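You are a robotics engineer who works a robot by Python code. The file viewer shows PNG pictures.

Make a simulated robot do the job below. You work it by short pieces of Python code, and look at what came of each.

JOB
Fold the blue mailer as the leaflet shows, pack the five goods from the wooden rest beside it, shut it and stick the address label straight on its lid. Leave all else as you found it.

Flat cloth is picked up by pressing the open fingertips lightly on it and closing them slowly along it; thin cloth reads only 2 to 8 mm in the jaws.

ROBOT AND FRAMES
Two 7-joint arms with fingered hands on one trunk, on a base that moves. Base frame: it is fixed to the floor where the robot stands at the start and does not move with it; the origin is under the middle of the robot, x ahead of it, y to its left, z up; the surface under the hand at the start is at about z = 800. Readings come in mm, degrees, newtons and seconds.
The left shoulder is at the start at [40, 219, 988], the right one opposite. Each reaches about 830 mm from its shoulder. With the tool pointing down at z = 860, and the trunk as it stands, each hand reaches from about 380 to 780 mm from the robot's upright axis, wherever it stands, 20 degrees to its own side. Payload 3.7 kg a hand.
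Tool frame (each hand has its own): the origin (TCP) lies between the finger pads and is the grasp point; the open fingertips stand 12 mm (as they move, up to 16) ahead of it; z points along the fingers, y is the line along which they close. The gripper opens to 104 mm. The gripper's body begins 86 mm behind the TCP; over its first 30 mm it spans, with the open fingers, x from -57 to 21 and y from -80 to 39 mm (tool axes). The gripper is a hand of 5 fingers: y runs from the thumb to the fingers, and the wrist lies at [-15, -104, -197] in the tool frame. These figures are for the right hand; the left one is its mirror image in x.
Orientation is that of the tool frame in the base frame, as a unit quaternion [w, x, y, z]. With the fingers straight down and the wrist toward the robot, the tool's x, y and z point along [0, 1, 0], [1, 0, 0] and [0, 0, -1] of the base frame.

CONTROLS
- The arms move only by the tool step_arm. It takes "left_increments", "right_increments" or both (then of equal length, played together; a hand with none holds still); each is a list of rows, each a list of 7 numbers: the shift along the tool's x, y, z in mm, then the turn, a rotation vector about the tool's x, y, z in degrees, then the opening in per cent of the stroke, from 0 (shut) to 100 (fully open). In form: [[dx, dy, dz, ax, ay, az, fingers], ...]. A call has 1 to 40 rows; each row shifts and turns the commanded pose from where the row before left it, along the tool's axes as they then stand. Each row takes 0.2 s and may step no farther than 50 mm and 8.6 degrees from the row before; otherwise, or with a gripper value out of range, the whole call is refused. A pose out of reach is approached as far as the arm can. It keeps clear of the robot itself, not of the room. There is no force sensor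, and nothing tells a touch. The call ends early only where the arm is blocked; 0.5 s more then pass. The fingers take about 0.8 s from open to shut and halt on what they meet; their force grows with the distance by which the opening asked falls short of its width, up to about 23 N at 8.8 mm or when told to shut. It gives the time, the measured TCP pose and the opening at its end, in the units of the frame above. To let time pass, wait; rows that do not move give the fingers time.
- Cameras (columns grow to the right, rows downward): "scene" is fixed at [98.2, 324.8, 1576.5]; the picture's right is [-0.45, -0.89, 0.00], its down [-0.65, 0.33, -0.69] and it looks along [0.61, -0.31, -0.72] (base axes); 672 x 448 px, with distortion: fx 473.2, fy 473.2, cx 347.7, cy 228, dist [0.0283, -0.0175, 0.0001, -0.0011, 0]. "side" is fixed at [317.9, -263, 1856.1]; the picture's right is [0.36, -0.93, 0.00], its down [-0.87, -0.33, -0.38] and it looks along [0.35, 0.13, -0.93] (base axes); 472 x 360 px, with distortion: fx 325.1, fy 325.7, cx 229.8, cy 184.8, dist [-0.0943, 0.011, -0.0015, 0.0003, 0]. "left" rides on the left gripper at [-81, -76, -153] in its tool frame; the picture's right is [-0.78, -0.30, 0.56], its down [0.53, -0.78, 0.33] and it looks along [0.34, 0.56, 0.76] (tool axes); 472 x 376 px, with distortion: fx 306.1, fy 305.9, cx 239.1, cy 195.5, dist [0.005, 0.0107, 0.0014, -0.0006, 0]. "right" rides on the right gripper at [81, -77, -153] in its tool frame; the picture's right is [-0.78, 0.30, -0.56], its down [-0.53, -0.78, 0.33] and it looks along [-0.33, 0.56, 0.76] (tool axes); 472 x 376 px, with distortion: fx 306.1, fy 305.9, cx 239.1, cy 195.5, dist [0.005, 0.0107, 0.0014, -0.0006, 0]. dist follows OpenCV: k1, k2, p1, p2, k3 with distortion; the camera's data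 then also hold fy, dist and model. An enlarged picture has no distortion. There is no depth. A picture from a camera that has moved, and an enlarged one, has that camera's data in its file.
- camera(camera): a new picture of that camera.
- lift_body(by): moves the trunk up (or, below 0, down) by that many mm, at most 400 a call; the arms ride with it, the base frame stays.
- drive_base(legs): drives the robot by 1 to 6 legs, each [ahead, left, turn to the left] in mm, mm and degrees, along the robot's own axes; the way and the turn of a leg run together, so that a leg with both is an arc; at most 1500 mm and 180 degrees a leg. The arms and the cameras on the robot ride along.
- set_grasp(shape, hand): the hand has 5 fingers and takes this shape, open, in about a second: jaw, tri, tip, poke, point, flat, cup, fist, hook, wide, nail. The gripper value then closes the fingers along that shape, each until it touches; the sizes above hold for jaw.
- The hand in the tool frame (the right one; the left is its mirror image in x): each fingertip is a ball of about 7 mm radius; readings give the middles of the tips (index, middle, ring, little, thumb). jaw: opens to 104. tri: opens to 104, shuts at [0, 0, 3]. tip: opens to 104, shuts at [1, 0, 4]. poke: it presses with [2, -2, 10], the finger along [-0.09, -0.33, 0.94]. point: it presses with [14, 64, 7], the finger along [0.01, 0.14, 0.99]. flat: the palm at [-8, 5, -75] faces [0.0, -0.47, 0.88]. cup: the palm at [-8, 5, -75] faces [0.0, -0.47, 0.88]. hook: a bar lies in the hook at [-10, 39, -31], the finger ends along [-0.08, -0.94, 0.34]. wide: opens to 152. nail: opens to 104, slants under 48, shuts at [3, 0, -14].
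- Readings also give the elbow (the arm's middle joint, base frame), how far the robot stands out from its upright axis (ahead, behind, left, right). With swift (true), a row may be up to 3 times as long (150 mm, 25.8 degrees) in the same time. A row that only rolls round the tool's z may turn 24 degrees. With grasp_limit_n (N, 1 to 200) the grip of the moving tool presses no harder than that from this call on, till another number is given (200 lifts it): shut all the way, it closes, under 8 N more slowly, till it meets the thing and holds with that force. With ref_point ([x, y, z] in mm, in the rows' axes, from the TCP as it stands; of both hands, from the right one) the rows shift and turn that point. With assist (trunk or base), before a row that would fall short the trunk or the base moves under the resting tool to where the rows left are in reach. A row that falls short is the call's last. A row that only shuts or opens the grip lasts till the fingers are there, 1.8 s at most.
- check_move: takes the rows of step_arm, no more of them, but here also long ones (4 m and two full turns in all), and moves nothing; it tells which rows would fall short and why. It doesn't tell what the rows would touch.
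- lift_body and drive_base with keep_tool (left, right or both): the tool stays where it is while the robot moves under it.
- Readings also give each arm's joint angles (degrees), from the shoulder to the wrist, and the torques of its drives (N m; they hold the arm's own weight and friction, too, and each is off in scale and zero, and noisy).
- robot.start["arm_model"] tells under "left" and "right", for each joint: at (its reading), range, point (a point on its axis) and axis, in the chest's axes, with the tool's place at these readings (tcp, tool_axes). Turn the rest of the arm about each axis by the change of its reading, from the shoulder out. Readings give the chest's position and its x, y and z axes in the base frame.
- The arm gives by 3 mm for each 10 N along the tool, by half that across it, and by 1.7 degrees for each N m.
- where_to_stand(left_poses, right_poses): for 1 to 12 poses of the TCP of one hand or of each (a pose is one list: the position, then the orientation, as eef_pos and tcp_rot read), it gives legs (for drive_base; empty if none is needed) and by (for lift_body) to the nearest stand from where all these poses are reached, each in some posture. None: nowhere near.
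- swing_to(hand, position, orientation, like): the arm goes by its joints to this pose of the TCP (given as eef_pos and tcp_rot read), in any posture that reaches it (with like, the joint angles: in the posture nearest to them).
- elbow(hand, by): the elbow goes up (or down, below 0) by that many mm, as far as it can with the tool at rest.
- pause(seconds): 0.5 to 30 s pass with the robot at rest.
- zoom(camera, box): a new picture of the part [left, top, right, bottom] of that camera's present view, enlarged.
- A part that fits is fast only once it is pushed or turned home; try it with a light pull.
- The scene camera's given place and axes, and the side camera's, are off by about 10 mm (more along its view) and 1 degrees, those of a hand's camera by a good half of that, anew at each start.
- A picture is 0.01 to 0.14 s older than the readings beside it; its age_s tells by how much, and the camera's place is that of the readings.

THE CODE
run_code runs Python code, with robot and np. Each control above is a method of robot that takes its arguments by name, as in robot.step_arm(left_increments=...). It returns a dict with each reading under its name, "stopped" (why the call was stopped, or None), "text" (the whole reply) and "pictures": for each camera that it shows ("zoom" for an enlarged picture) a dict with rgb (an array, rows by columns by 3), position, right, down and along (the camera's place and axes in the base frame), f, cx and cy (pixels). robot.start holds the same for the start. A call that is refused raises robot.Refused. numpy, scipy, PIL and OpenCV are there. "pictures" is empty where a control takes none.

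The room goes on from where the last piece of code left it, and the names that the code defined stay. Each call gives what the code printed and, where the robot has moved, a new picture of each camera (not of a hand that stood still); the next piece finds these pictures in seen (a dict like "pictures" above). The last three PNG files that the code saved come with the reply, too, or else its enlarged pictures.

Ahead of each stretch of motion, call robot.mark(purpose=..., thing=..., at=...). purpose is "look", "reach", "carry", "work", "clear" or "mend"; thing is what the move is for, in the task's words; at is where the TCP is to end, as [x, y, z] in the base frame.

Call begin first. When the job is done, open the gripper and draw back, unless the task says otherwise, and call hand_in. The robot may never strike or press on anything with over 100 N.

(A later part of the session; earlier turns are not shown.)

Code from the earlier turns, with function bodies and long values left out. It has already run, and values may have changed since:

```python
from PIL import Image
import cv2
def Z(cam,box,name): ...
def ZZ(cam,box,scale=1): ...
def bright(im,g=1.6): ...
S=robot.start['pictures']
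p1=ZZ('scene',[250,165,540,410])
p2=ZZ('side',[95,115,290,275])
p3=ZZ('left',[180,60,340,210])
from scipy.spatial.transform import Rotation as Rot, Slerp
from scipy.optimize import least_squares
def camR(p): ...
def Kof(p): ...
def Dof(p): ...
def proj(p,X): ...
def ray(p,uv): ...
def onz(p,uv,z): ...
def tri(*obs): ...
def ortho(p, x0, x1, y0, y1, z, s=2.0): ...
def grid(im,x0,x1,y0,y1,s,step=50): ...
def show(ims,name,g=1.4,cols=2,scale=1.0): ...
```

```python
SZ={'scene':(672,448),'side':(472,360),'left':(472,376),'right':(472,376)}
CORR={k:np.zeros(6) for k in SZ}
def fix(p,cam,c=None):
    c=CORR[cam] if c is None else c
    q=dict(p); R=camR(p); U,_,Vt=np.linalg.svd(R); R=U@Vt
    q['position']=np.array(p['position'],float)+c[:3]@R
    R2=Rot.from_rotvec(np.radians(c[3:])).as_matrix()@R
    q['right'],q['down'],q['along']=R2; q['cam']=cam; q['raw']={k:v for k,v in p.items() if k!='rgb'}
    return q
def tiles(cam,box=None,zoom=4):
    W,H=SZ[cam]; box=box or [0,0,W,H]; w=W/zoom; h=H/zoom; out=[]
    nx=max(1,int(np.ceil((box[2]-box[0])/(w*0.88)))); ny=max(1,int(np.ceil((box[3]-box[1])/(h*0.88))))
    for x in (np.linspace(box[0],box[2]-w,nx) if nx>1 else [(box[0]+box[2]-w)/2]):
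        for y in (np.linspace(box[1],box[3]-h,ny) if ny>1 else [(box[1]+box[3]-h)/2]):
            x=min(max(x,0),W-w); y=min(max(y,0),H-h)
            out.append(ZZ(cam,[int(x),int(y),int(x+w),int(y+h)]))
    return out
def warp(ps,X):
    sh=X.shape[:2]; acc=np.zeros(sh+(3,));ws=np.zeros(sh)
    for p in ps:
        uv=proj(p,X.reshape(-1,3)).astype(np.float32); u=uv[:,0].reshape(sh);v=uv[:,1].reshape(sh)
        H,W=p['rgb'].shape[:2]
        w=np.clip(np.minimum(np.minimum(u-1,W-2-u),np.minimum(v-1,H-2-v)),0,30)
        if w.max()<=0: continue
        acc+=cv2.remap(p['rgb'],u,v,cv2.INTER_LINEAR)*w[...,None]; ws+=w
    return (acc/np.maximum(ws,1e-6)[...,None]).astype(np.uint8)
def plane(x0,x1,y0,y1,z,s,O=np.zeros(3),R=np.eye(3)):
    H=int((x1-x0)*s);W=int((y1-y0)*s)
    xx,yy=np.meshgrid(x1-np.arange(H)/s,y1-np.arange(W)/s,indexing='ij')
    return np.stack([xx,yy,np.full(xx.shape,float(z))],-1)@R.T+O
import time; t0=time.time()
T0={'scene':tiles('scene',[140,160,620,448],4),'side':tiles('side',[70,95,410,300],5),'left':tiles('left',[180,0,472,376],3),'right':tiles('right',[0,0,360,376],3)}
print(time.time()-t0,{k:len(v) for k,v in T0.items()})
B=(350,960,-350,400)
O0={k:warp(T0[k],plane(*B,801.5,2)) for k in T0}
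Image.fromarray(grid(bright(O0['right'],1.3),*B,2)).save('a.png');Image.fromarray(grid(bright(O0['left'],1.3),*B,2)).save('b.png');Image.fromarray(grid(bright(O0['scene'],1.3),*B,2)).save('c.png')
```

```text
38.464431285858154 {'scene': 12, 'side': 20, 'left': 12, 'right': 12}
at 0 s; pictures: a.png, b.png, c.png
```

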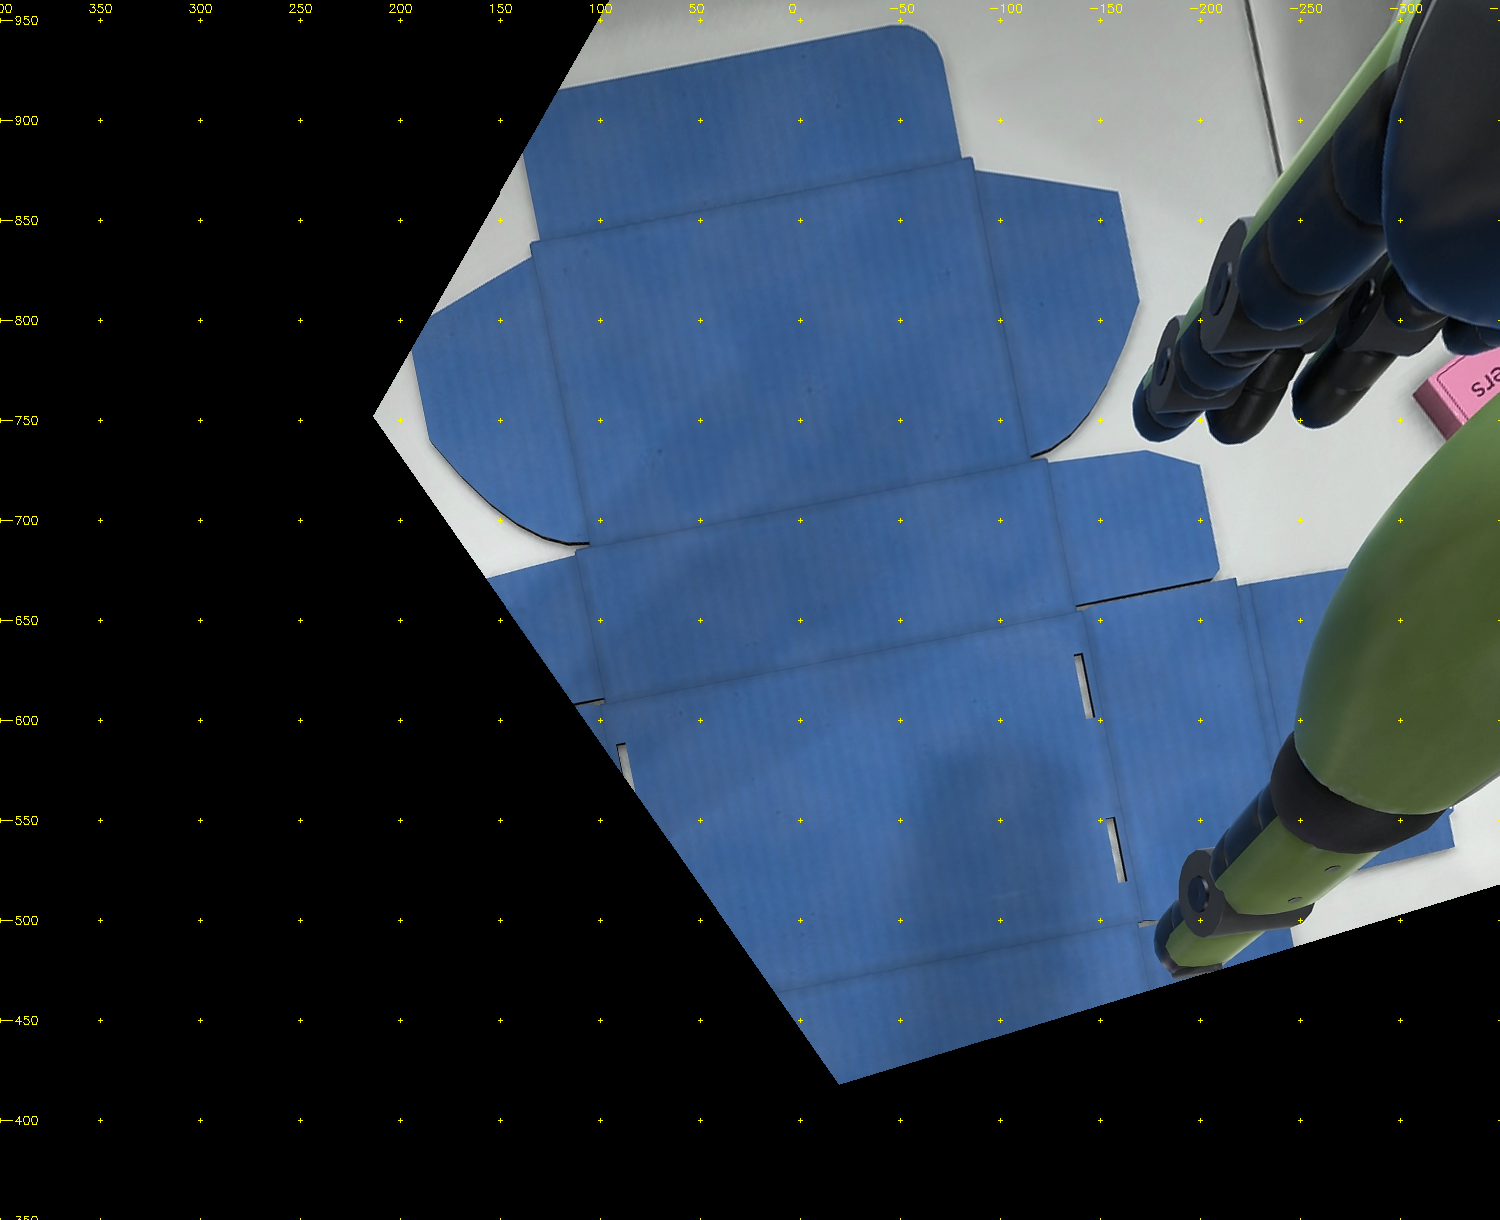

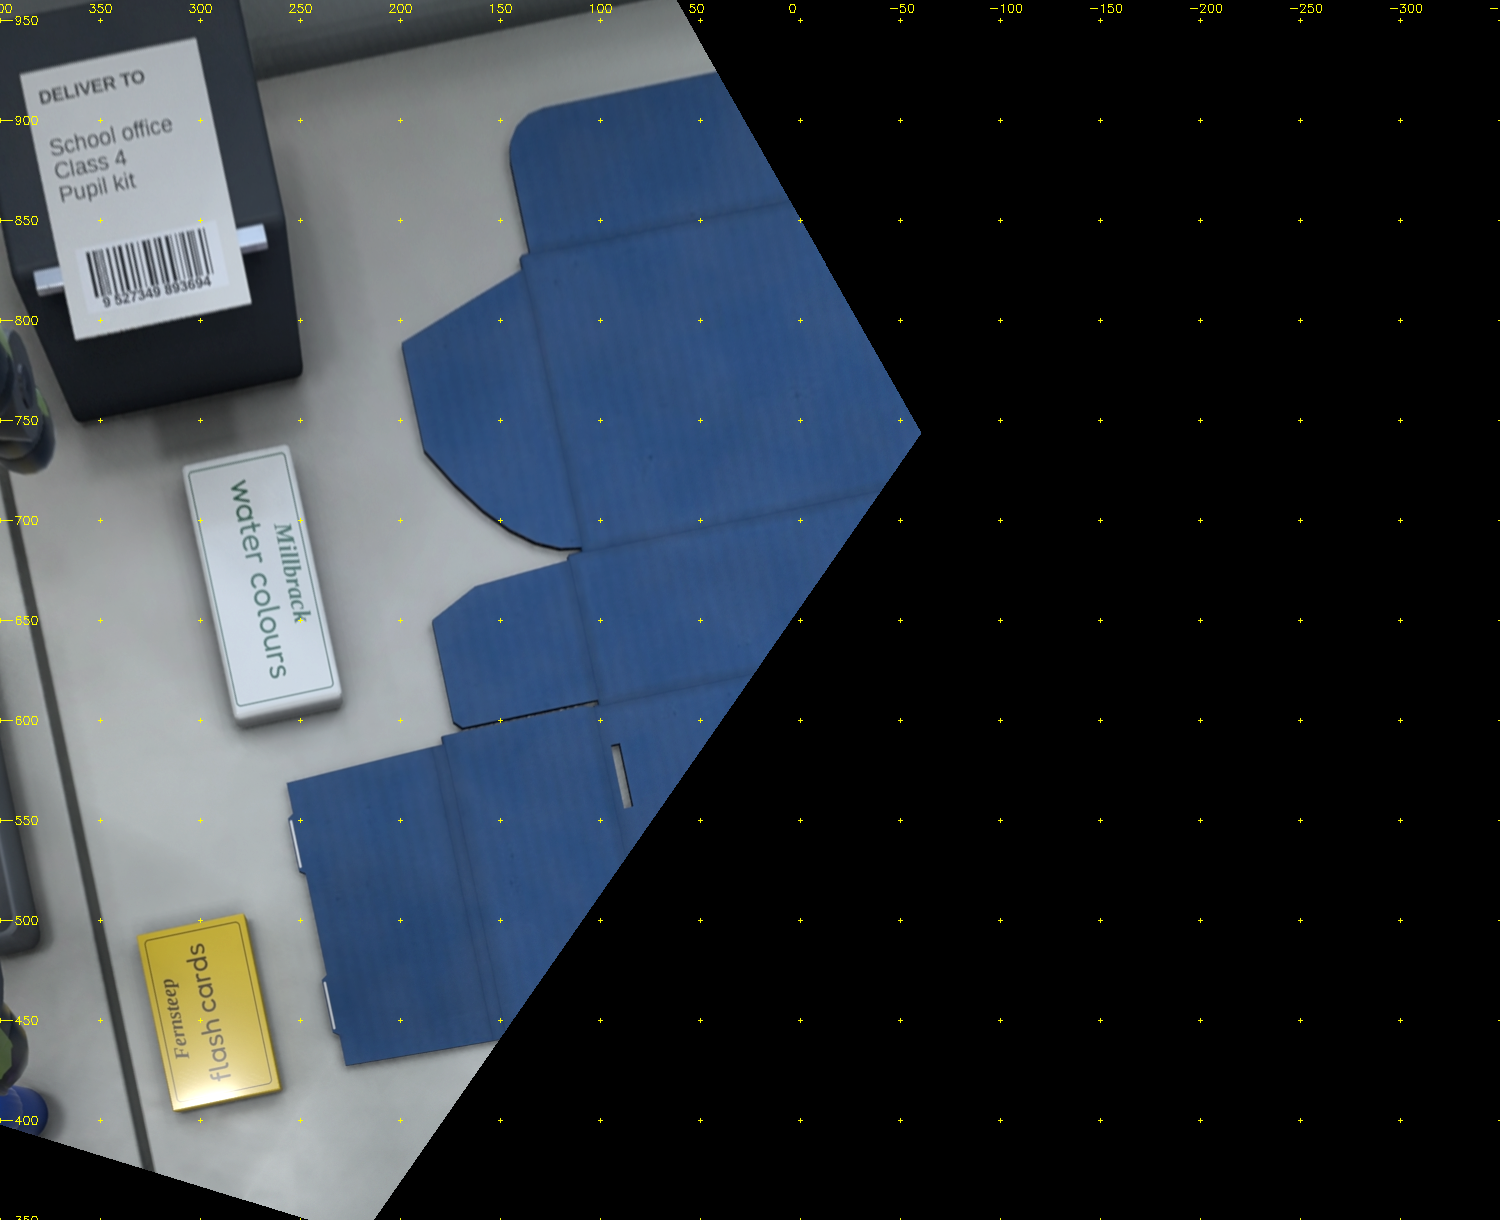

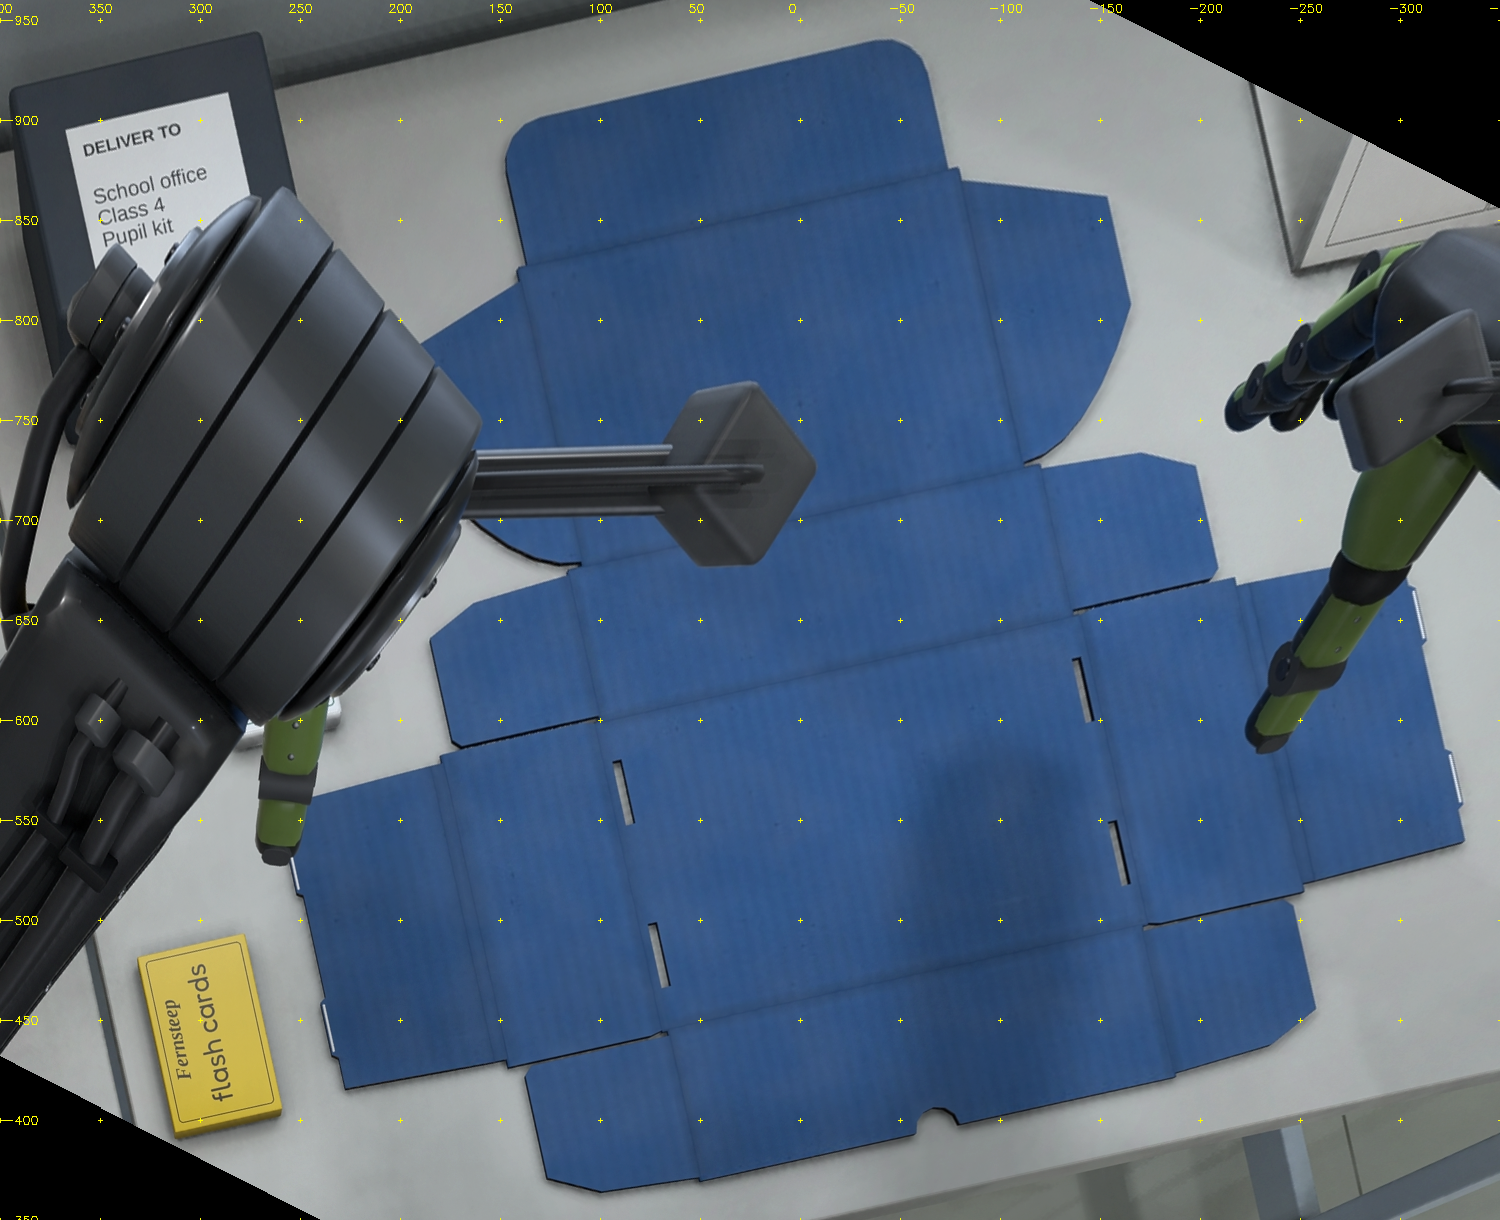

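```python
Image.fromarray(grid(bright(O0['side'],1.8),*B,2)).save('a.png')
def tipsW(r,h):
    q=r[h+'_tcp_rot']; R=Rot.from_quat([q[1],q[2],q[3],q[0]]).as_matrix()
    return np.array(r[h+'_eef_pos'])+np.array(r[h+'_fingertips'])@R.T
ims=[]
for cam,h,i in (('right','right',0),('right','right',4),('left','left',0),('left','left',4),('scene','right',0),('scene','right',4),('scene','left',4),('side','left',4),('side','left',0)):
    X=tipsW(robot.start,h); uv=proj(S[cam],X[i])[0]; W,H=SZ[cam]; w=W/12;hh=H/12
    u=min(max(uv[0],w),W-w); v=min(max(uv[1],hh),H-hh)
    p=ZZ(cam,[int(u-w),int(v-hh),int(u+w),int(v+hh)]); im=bright(p['rgb'],1.6).copy()
    for x in X:
        a=proj(p,x)[0]; r=7*p['f']/np.linalg.norm(x-p['position']); cv2.circle(im,(int(a[0]),int(a[1])),int(r),(255,0,0),1)
    ims.append(im[:376,:472] if cam!='scene' else im[36:412,100:572])
    globals().setdefault('TZ',[]).append((cam,h,i,p))
show(ims,'b.png',g=1,cols=3)
```

```text
at 0 s; pictures: a.png, b.png
```

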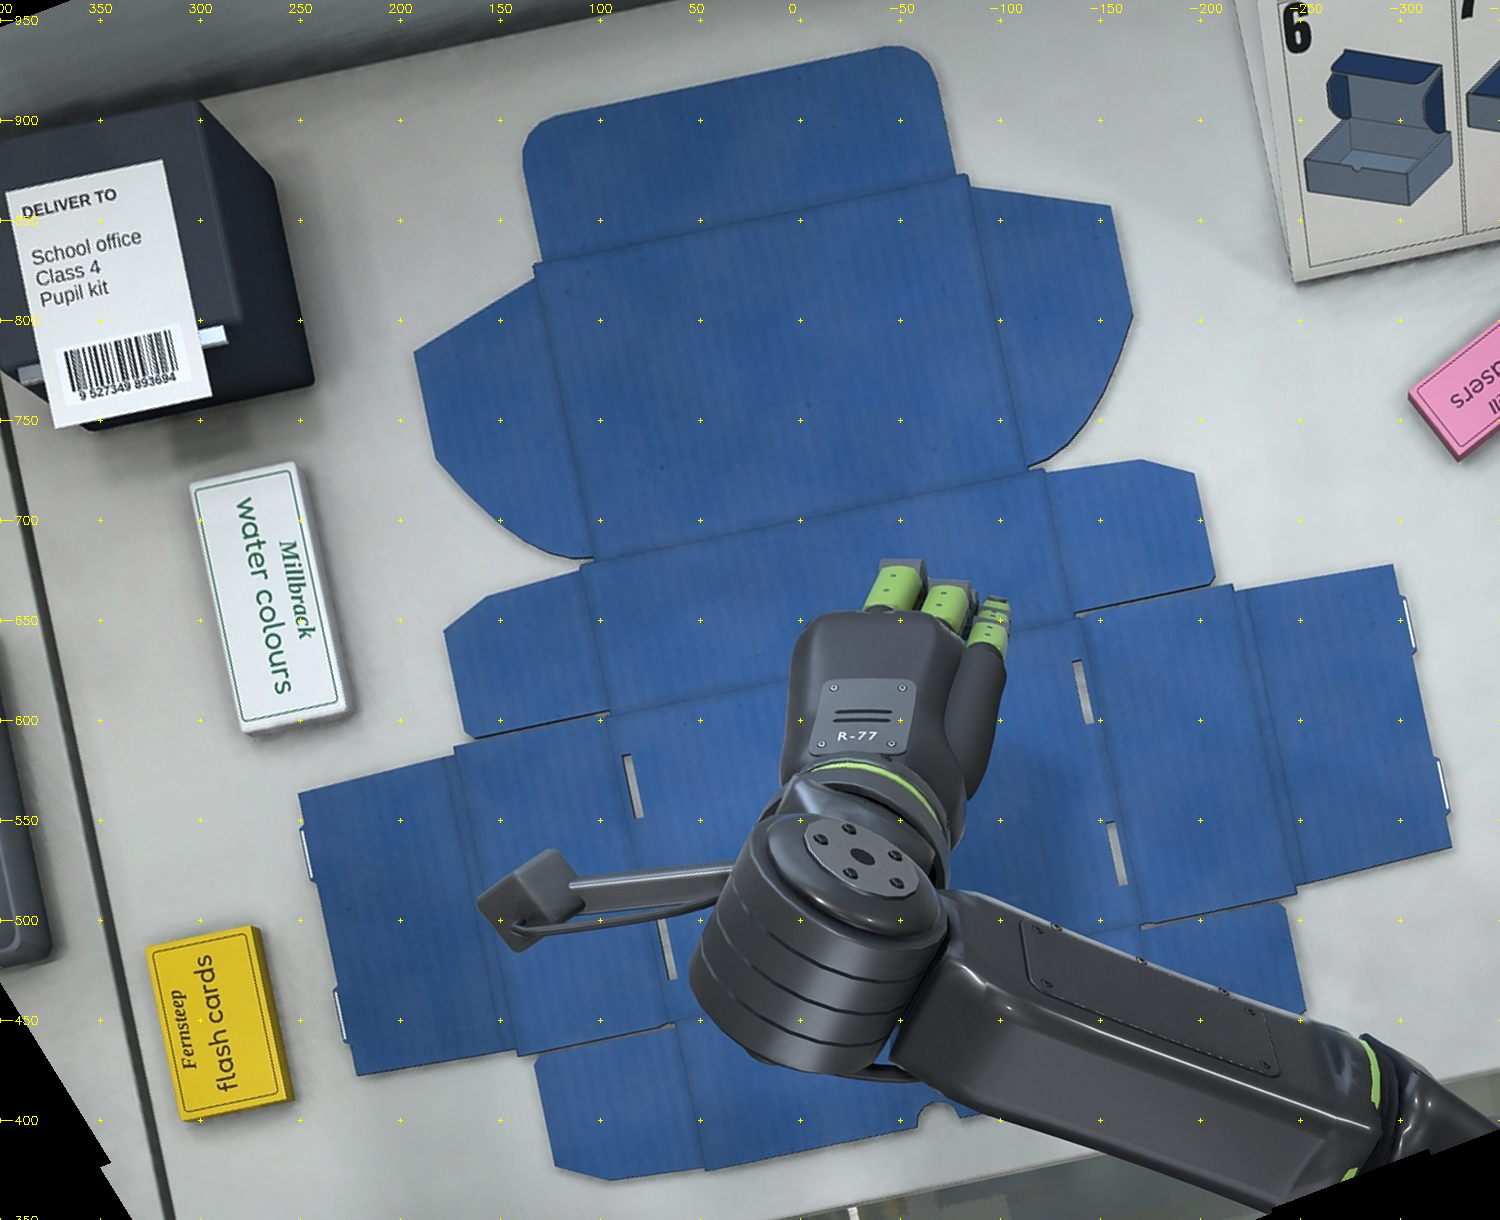

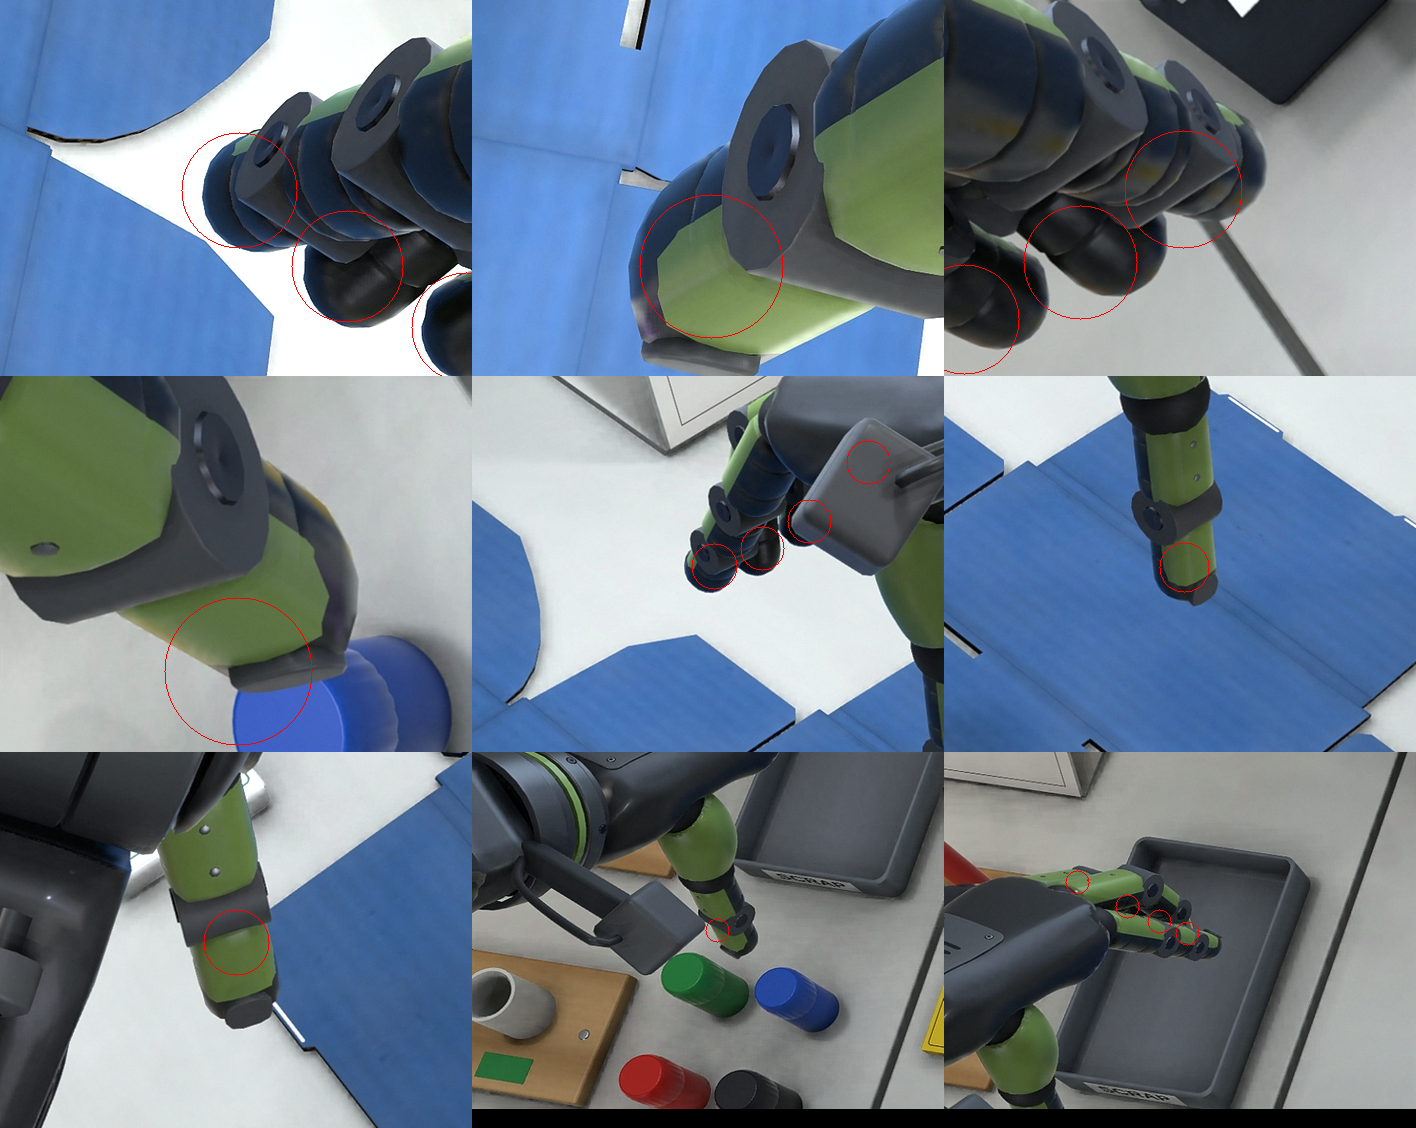

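```python
def blue(im):
    f=im.astype(np.float32); s=f.sum(2)+1
    m=np.clip(((f[...,2]-f[...,0])/s-0.08)/0.14,0,1)
    med=np.median(f[...,2][m>0.9]); m*=np.clip((f[...,2]/med-0.3)/0.4,0,1)
    return cv2.GaussianBlur(m,(0,0),1.0)
M0={k:blue(O0[k]) for k in O0}
pts={ 'a':dict(side=(1111,206),scene=(1107,197),right=(1118,192)),
'b':dict(side=(1133,316),scene=(1131,303),right=(1140,301)),
'c':dict(side=(968,174),scene=(959,168),right=(972,157)),
'd':dict(side=(533,263),scene=(517,269),right=(530,243),left=(520,256)),
'e':dict(side=(414,352),left=(402,343)),
'f':dict(side=(436,459),right=(429,440),left=(424,452)),
'g':dict(side=(588,560),scene=(576,567),right=(584,546),left=(576,552)),
'h':dict(side=(1036,468),scene=(1032,464),right=(1039,458)),
'i':dict(side=(1194,473),scene=(1196,465),right=(1200,465)),
'j':dict(side=(1222,583),scene=(1226,577),right=(1227,578)),
'k':dict(side=(1082,692),scene=(1082,690),right=(1084,686)),
'l':dict(side=(1117,853),scene=(1119,853),right=(1116,850)),
'm':dict(side=(632,786),scene=(623,792),left=(622,776)),
'n':dict(side=(444,631),scene=(430,639),left=(432,622)),
'o':dict(side=(460,742),scene=(447,751),left=(448,733)),
'p':dict(side=(358,1075),scene=(345,1089),left=(346,1065)),
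'q':dict(side=(1451,847),scene=(1464,841),right=(1454,846)),
'r':dict(side=(555,1165),scene=(547,1178)),
's':dict(side=(530,125),scene=(513,128),left=(517,118)),
't':dict(side=(915,52),scene=(905,46),right=(920,31)),
'u':dict(side=(299,793),left=(287,783)),
'v':dict(side=(525,1055),scene=(516,1068)),
'w':dict(side=(1290,898),scene=(1297,895))}
obs=[]
def px2w(u,v): return np.array([B[1]-v/2,B[3]-u/2,801.5])
for n,d in pts.items():
    u,v=d['side']; h=20 if n not in 'kmlst' else 38
    T=M0['side'][v-h:v+h+1,u-h:u+h+1]
    for k,(a,b) in d.items():
        if k!='side':
            sc=cv2.matchTemplate(M0[k][max(b-h-6,0):b+h+7,a-h-6:a+h+7],T,cv2.TM_SQDIFF)
            sc=cv2.resize(sc,None,fx=8,fy=8,interpolation=cv2.INTER_CUBIC); j,i=np.unravel_index(sc.argmin(),sc.shape)
            a2=a-6+(i+0.5)/8-0.5; b2=max(b-h-6,0)+h+(j+0.5)/8-0.5
            if np.hypot(a2-a,b2-b)>4: print('far',n,k,a2-a,b2-b)
            a,b=a2,b2
        obs.append((n,k,S[k],proj(S[k],px2w(a,b))[0]))
# fingertip ball centres
fo=[]
def tz(i,u,v,idx):
    cam,h,_,p=TZ[i]; u-=472*(i%3); v-=376*(i//3)
    if cam=='scene': u+=100; v+=36
    fo.append((cam,p,(u,v),tipsW(robot.start,h)[idx]))
tz(0,358,272,1); tz(0,261,194,0); tz(2,1111,241,1); tz(2,1207,166,0);tz(2,993,298,2); tz(4,761,554,1); tz(4,707,570,0); tz(5,1182,577,4); tz(6,230,985,4); tz(7,741,941,4); tz(8,1209,943,0)
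cams=['scene','side','left','right']; names=list(pts)
def solve():
    def f(x):
        C={k:x[6*i:6*i+6] for i,k in enumerate(cams)}; z=x[24]; P=x[25:].reshape(-1,2); r=[]
        F={k:fix(S[k],k,C[k]) for k in cams}
        for n,k,p,uv in obs: r+=list((onz(F[k],uv,z)[0,:2]-P[names.index(n)])/0.4)
        for k,p,uv,X in fo:
            q=fix(p,k,C[k]); r+=list(np.cross(X-q['position'],ray(q,uv)[0])/(1.5 if k in('scene','side') else 0.8))
        for k in cams:
            s=1 if k in('scene','side') else 0.55
            r+=list(C[k]/np.array([6,6,10,.6,.6,.6])/s)
        r.append((z-801.5)/5)
        return np.array(r)
    x0=np.r_[np.zeros(24),801.5,np.array([px2w(*pts[n]['side'])[:2] for n in names]).ravel()]
    return least_squares(f,x0,loss='soft_l1')
s=solve(); x=s.x
for i,k in enumerate(cams): CORR[k]=x[6*i:6*i+6].copy(); print(k,np.round(CORR[k],2).tolist())
print('z',x[24],'rms',np.sqrt(np.mean(s.fun[:2*len(obs)]**2))*0.4); print(s.fun[2*len(obs):2*len(obs)+3*len(fo)].reshape(-1,3))
cov=np.linalg.inv(s.jac.T@s.jac); print(np.sqrt(np.diag(cov))[24:29])
PW={n:x[25+2*i:27+2*i] for i,n in enumerate(names)}; print(PW)
```

```text
Traceback (most recent call last):
  File "code8", line 38, in <module>
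    sc=cv2.matchTemplate(M0[k][max(b-h-6,0):b+h+7,a-h-6:a+h+7],T,cv2.TM_SQDIFF)
cv2.error: OpenCV(4.12.0) /io/opencv/modules/imgproc/src/templmatch.cpp:1179: error: (-215:Assertion failed) _img.size().height <= _templ.size().height && _img.size().width <= _templ.size().width in function 'matchTemplate'
at 0 s; pictures: none, as the robot has not moved
```

```python
obs=[]
MP={k:np.pad(M0[k],60) for k in M0}
for n,d in pts.items():
    u,v=d['side']; h=20 if n not in 'kmlst' else 38
    T=MP['side'][v+60-h:v+60+h+1,u+60-h:u+60+h+1]
    for k,(a,b) in d.items():
        if k!='side':
            sc=cv2.matchTemplate(MP[k][b+60-h-8:b+60+h+9,a+60-h-8:a+60+h+9],T,cv2.TM_SQDIFF)
            sc=cv2.resize(sc,None,fx=8,fy=8,interpolation=cv2.INTER_CUBIC); j,i=np.unravel_index(sc.argmin(),sc.shape)
            a2=a-8+(i+0.5)/8-0.5; b2=b-8+(j+0.5)/8-0.5
            if np.hypot(a2-a,b2-b)>4: print('far',n,k,a2-a,b2-b)
            a,b=a2,b2
        obs.append((n,k,S[k],proj(S[k],px2w(a,b))[0]))
fo=[]
def tz(i,u,v,idx):
    cam,h,_,p=TZ[i]; u-=472*(i%3); v-=376*(i//3)
    if cam=='scene': u+=100; v+=36
    fo.append((cam,p,(u,v),tipsW(robot.start,h)[idx]))
tz(0,358,272,1); tz(0,261,194,0); tz(2,1111,241,1); tz(2,1207,166,0);tz(2,993,298,2); tz(4,761,554,1); tz(4,707,570,0); tz(5,1182,577,4); tz(6,230,985,4); tz(7,741,941,4); tz(8,1209,943,0)
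cams=['scene','side','left','right']; names=list(pts)
def solve():
    def f(x):
        C={k:x[6*i:6*i+6] for i,k in enumerate(cams)}; z=x[24]; P=x[25:].reshape(-1,2); r=[]
        F={k:fix(S[k],k,C[k]) for k in cams}
        for n,k,p,uv in obs: r+=list((onz(F[k],uv,z)[0,:2]-P[names.index(n)])/0.4)
        for k,p,uv,X in fo:
            q=fix(p,k,C[k]); r+=list(np.cross(X-q['position'],ray(q,uv)[0])/(1.5 if k in('scene','side') else 0.8))
        for k in cams:
            s=1 if k in('scene','side') else 0.55
            r+=list(C[k]/np.array([6,6,10,.6,.6,.6])/s)
        r.append((z-801.5)/5)
        return np.array(r)
    x0=np.r_[np.zeros(24),801.5,np.array([px2w(*pts[n]['side'])[:2] for n in names]).ravel()]
    return least_squares(f,x0,loss='soft_l1')
s=solve(); x=s.x
for i,k in enumerate(cams): CORR[k]=x[6*i:6*i+6].copy(); print(k,np.round(CORR[k],2).tolist())
print('z',x[24],'rms',np.sqrt(np.mean(s.fun[:2*len(obs)]**2))*0.4); print(s.fun[2*len(obs):2*len(obs)+3*len(fo)].reshape(-1,3))
cov=np.linalg.inv(s.jac.T@s.jac); print(np.sqrt(np.diag(cov))[24:29])
PW={n:x[25+2*i:27+2*i] for i,n in enumerate(names)}; print(PW)
```

```text
scene [5.85, -6.72, 4.35, 0.17, 0.3, -1.05]
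side [-3.16, -0.96, -11.19, -0.1, -0.01, -0.23]
left [-2.35, 4.35, -9.15, -0.34, 0.04, -0.15]
right [-1.61, -0.4, -4.77, -0.03, 0.12, 0.44]
z 806.187321155716 rms 0.1327724835486047
[[ 0.3  0.1  0.2]
 [-0.5 -0.9  0. ]
 [-0.3  0.3 -0.1]
 [-0.1 -0.5 -0.3]
 [ 0.5  0.   0.4]
 [-0.2  0.6 -0.6]
 [ 0.1 -0.3  0.3]
 [ 0.8  0.7  0. ]
 [ 0.3  0.3  0.2]
 [-1.1  0.5  0.2]
 [-0.9 -0.5 -0.6]]
[3.3 3.7 1.9 3.4 1.9]
{'a': array([ 857.8, -153.1]), 'b': array([ 803.1, -163.9]), 'c': array([874.2, -80.9]), 'd': array([830.5, 138.4]), 'e': array([786. , 198.3]), 'f': array([732. , 187.5]), 'g': array([680.9, 110.9]), 'h': array([ 726. , -114.5]), 'i': array([ 723.2, -194.4]), 'j': array([ 667.6, -208. ]), 'k': array([ 613.3, -137.5]), 'l': array([ 532.2, -154.8]), 'm': array([567. ,  89.2]), 'n': array([645.3, 183.6]), 'o': array([589.5, 175.9]), 'p': array([422. , 227.7]), 'q': array([ 534.6, -322.9]), 'r': array([376.3, 128.6]), 's': array([900.2, 139.4]), 't': array([935.9, -54.7]), 'u': array([564.2, 256.9]), 'v': array([431.7, 143.6]), 'w': array([ 509.2, -241.7])}
at 0 s; pictures: none, as the robot has not moved
```

```python
ZT=x[24]
d=PW['c']-PW['d']; d2=PW['q']-PW['p']; th=np.arctan2(d[0],-d[1]); th2=np.arctan2(d2[0],-d2[1]); print(np.degrees([th,th2]).round(2).tolist())
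th=(th+th2*2)/3
def Rz(a): return Rot.from_rotvec([0,0,a]).as_matrix()
RB=Rz(th); mid=(PW['k']+PW['m'])/2+(PW['l']-PW['k'])/2; OB=np.array([mid[0],mid[1],ZT]); print(OB,np.degrees(th))
BB=(-180,400,-320,320)
Xp=plane(*BB,0,2.4,OB,RB)
a=warp([fix(p,'scene') for p in T0['scene']],Xp); b=warp([fix(p,'side') for p in T0['side']],Xp); c=warp([fix(p,'right') for p in T0['right']],Xp)
Image.fromarray(grid(bright(a,1.5),*BB,2.4)).save('a.png')
Image.fromarray(grid(bright(b,1.9),*BB,2.4)).save('b.png')
```

```text
[11.27, 11.56]
[549.6 -32.8 806.2] 11.462572637738978
at 0 s; pictures: a.png, b.png
```

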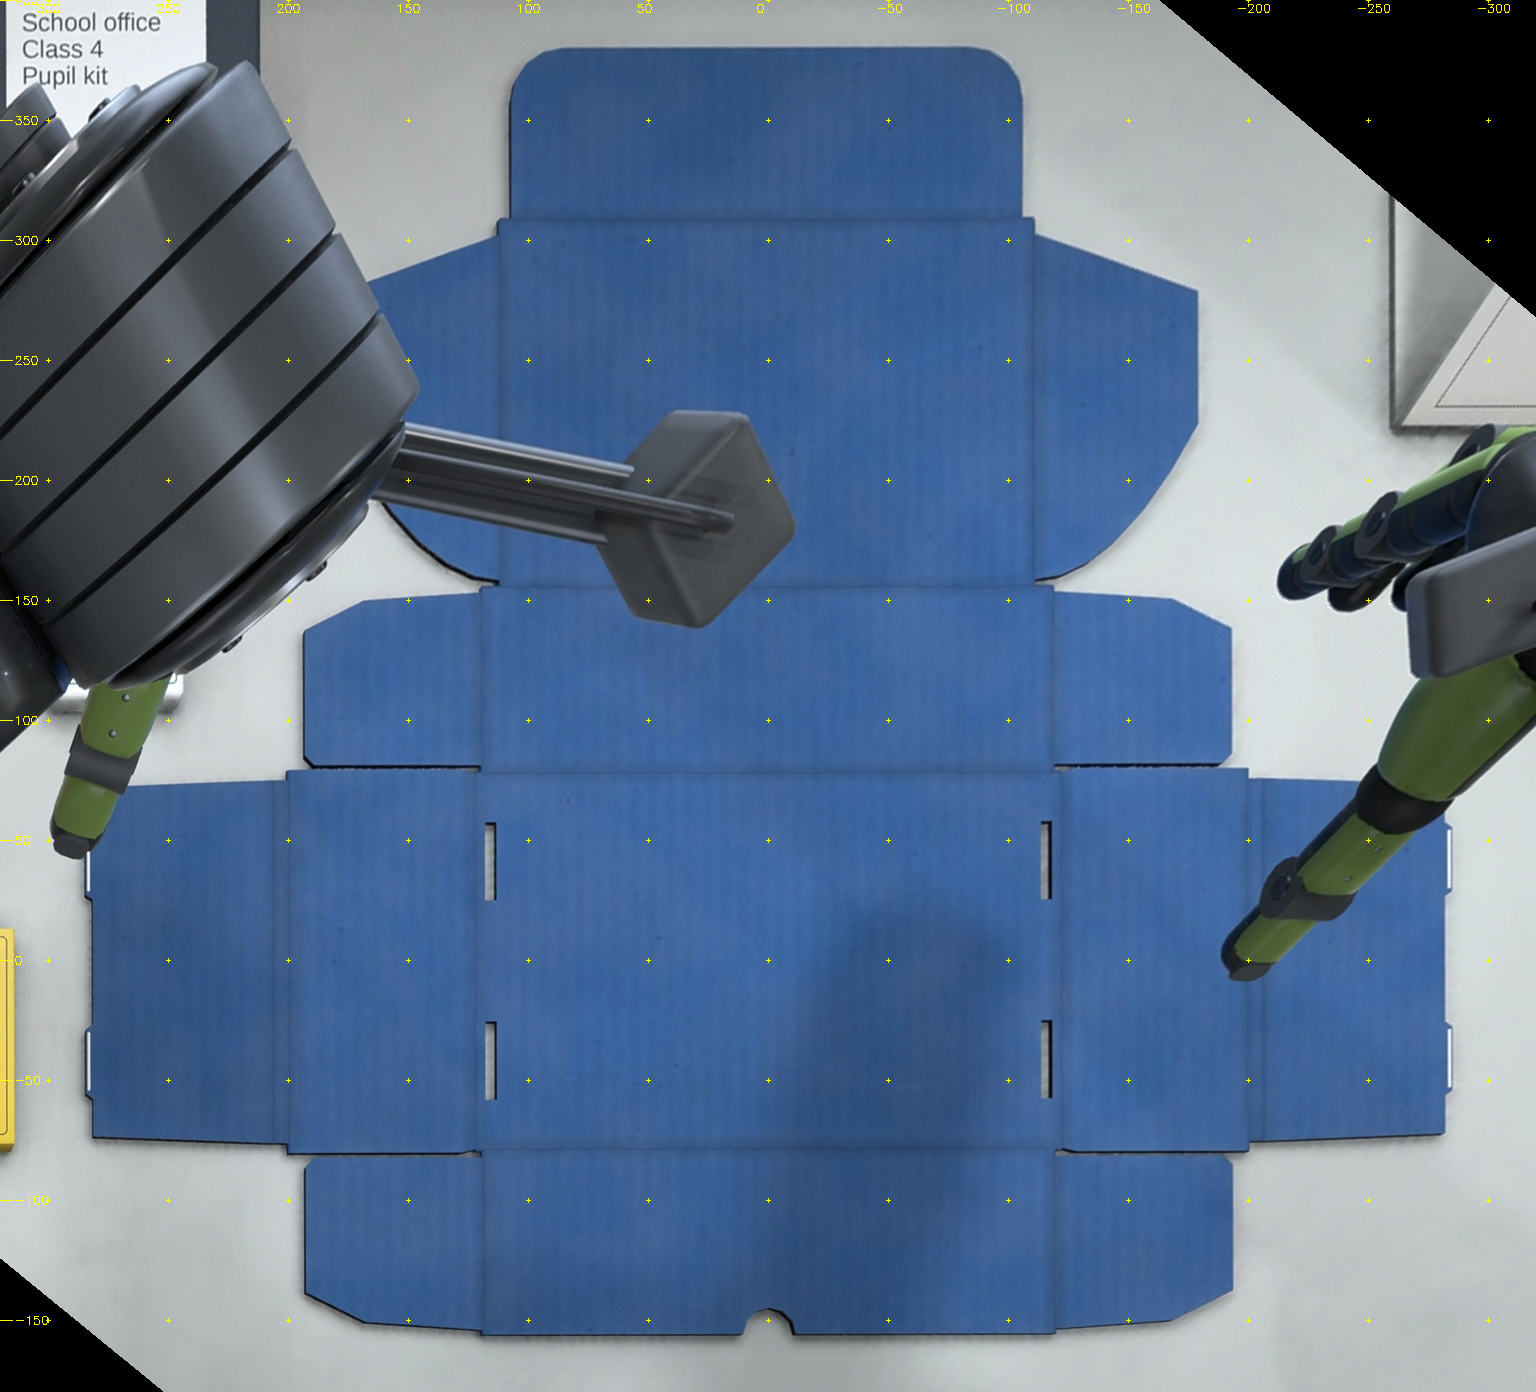

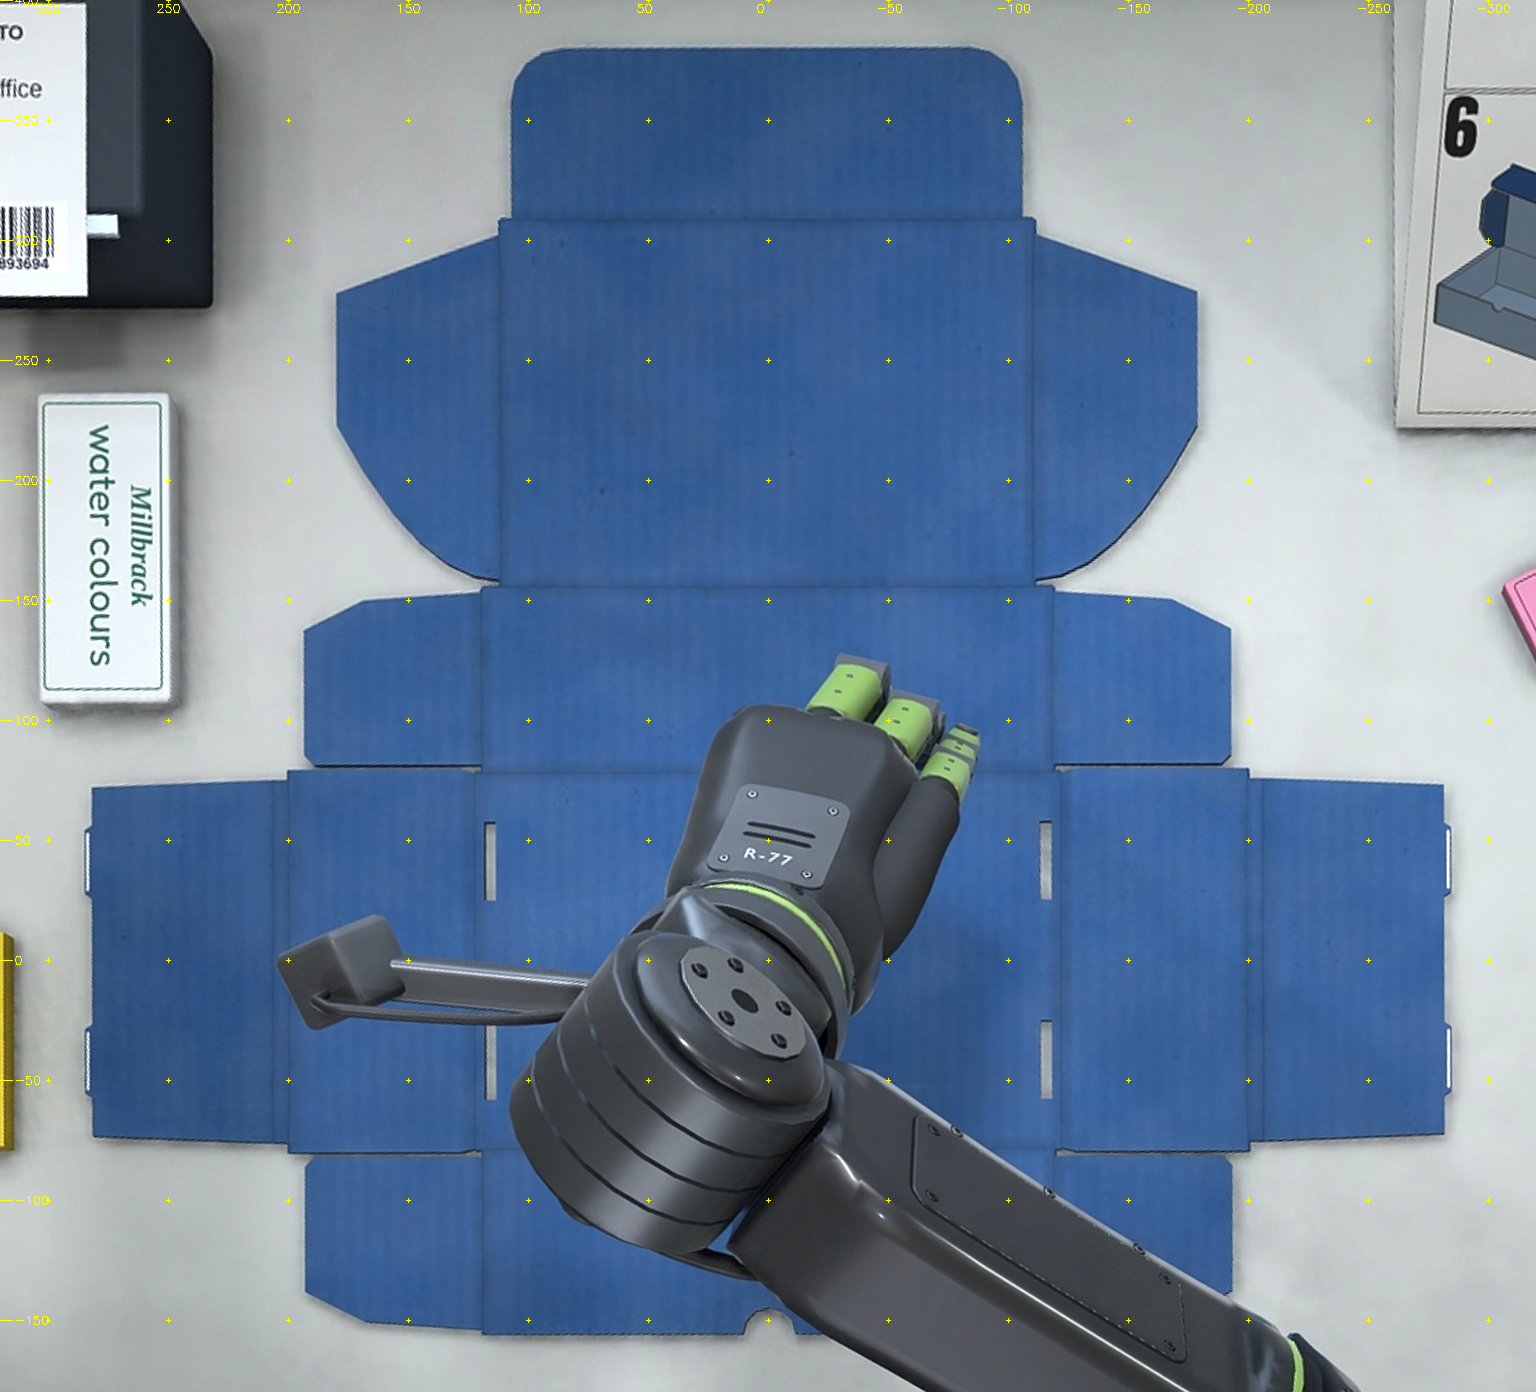

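```python
AM=robot.start['arm_model']
def q2R(q): return Rot.from_quat([q[1],q[2],q[3],q[0]]).as_matrix()
def R2q(R): q=Rot.from_matrix(R).as_quat(); return [float(q[3]),float(q[0]),float(q[1]),float(q[2])]
def fk(h,q):
    m=AM[h]; R=np.eye(3); t=np.zeros(3); P=[];A=[]
    for i in range(7):
        a=np.array(m['axis'][i]); a=a/np.linalg.norm(a); p=np.array(m['point'][i]); P.append(R@p+t); A.append(R@a)
        Ri=Rot.from_rotvec(a*np.radians(q[i]-m['at'][i])).as_matrix()
        t=R@(p-Ri@p)+t; R=R@Ri
    return R@np.array(m['tcp'])+t, R@np.array(m['tool_axes']).T, np.array(P),np.array(A)
def ik(h,pos,R,q0,wreg=0.03):
    rg=np.array(AM[h]['range']); mid=rg.mean(1); q0=np.clip(q0,rg[:,0]+1,rg[:,1]-1)
    def f(q):
        p,Rr,_,_=fk(h,q); return np.r_[p-pos,Rot.from_matrix(Rr@R.T).as_rotvec()*200,wreg*(q-q0)*0.3,0.5*((q-mid)/(rg[:,1]-mid))**8]
    s=least_squares(f,q0,bounds=(rg[:,0],rg[:,1]),max_nfev=60); return s.x,np.linalg.norm(s.fun[:6])
def B2W(p): return OB+RB@np.array(p,float)
def W2B(p): return (np.array(p,float)-OB)@RB
FS=fix(S['scene'],'scene'); FD=fix(S['side'],'side'); FL=fix(S['left'],'left'); FR=fix(S['right'],'right')
print('table front',W2B(onz(FS,[[627,231],[500,340],[400,428]],ZT-1.5)))
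print('table back',W2B(onz(FS,[[140,258],[395,128]],ZT-1.5)))
for a,b in (((385,57),(292,94)),((503,8),(428,112)),((420,176),(278,172))):
    X,r=tri((FS,a),(FD,b)); print('leaflet',W2B(X),r)
def px2w_z(cam,u,v): return proj(S[cam],px2w(u,v))[0]
for d in (dict(side=(6,192),scene=(66,129),left=(20,74)),dict(side=(163,160),scene=(228,93),left=(196,38)),dict(side=(54,428),left=(75,340)),dict(side=(212,396),left=(251,303))):
    X,r=tri(*[(fix(S[k],k),px2w_z(k,*uv)) for k,uv in d.items()]); print('label',W2B(X),X,r)
print('robot in B',W2B([0,0,ZT]))
p=ZZ('side',[60,270,300,360]); Image.fromarray(bright(p['rgb'],2.5)).resize((944,714)).save('a.png')
```

```text
table front [[-191.7 -483.9   -1.5]
 [-188.5  -55.6   -1.5]
 [-188.2  193.4   -1.5]]
table back [[ 422.5  376.2   -1.5]
 [ 422.4 -362.3   -1.5]]
leaflet [ 369.7 -262.3  260.4] [0.4 0.4]
leaflet [ 382.  -688.7  252. ] [3.8 3.8]
leaflet [ 229.3 -268.7   -0.3] [0.7 0.7]
label [352.3 327.8  72.7] [829.7 358.4 878.9] [0.2 0.1 0.2]
label [352.2 252.6  72.6] [844.5 284.7 878.8] [0.2 0.2 0.3]
label [239.5 328.2  71.7] [719.  336.4 877.9] [0.2 0.2]
label [239.1 252.5  72. ] [733.7 262.2 878.2] [0.1 0.1]
robot in B [-532.1  141.4    0. ]
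at 0 s; pictures: a.png
```

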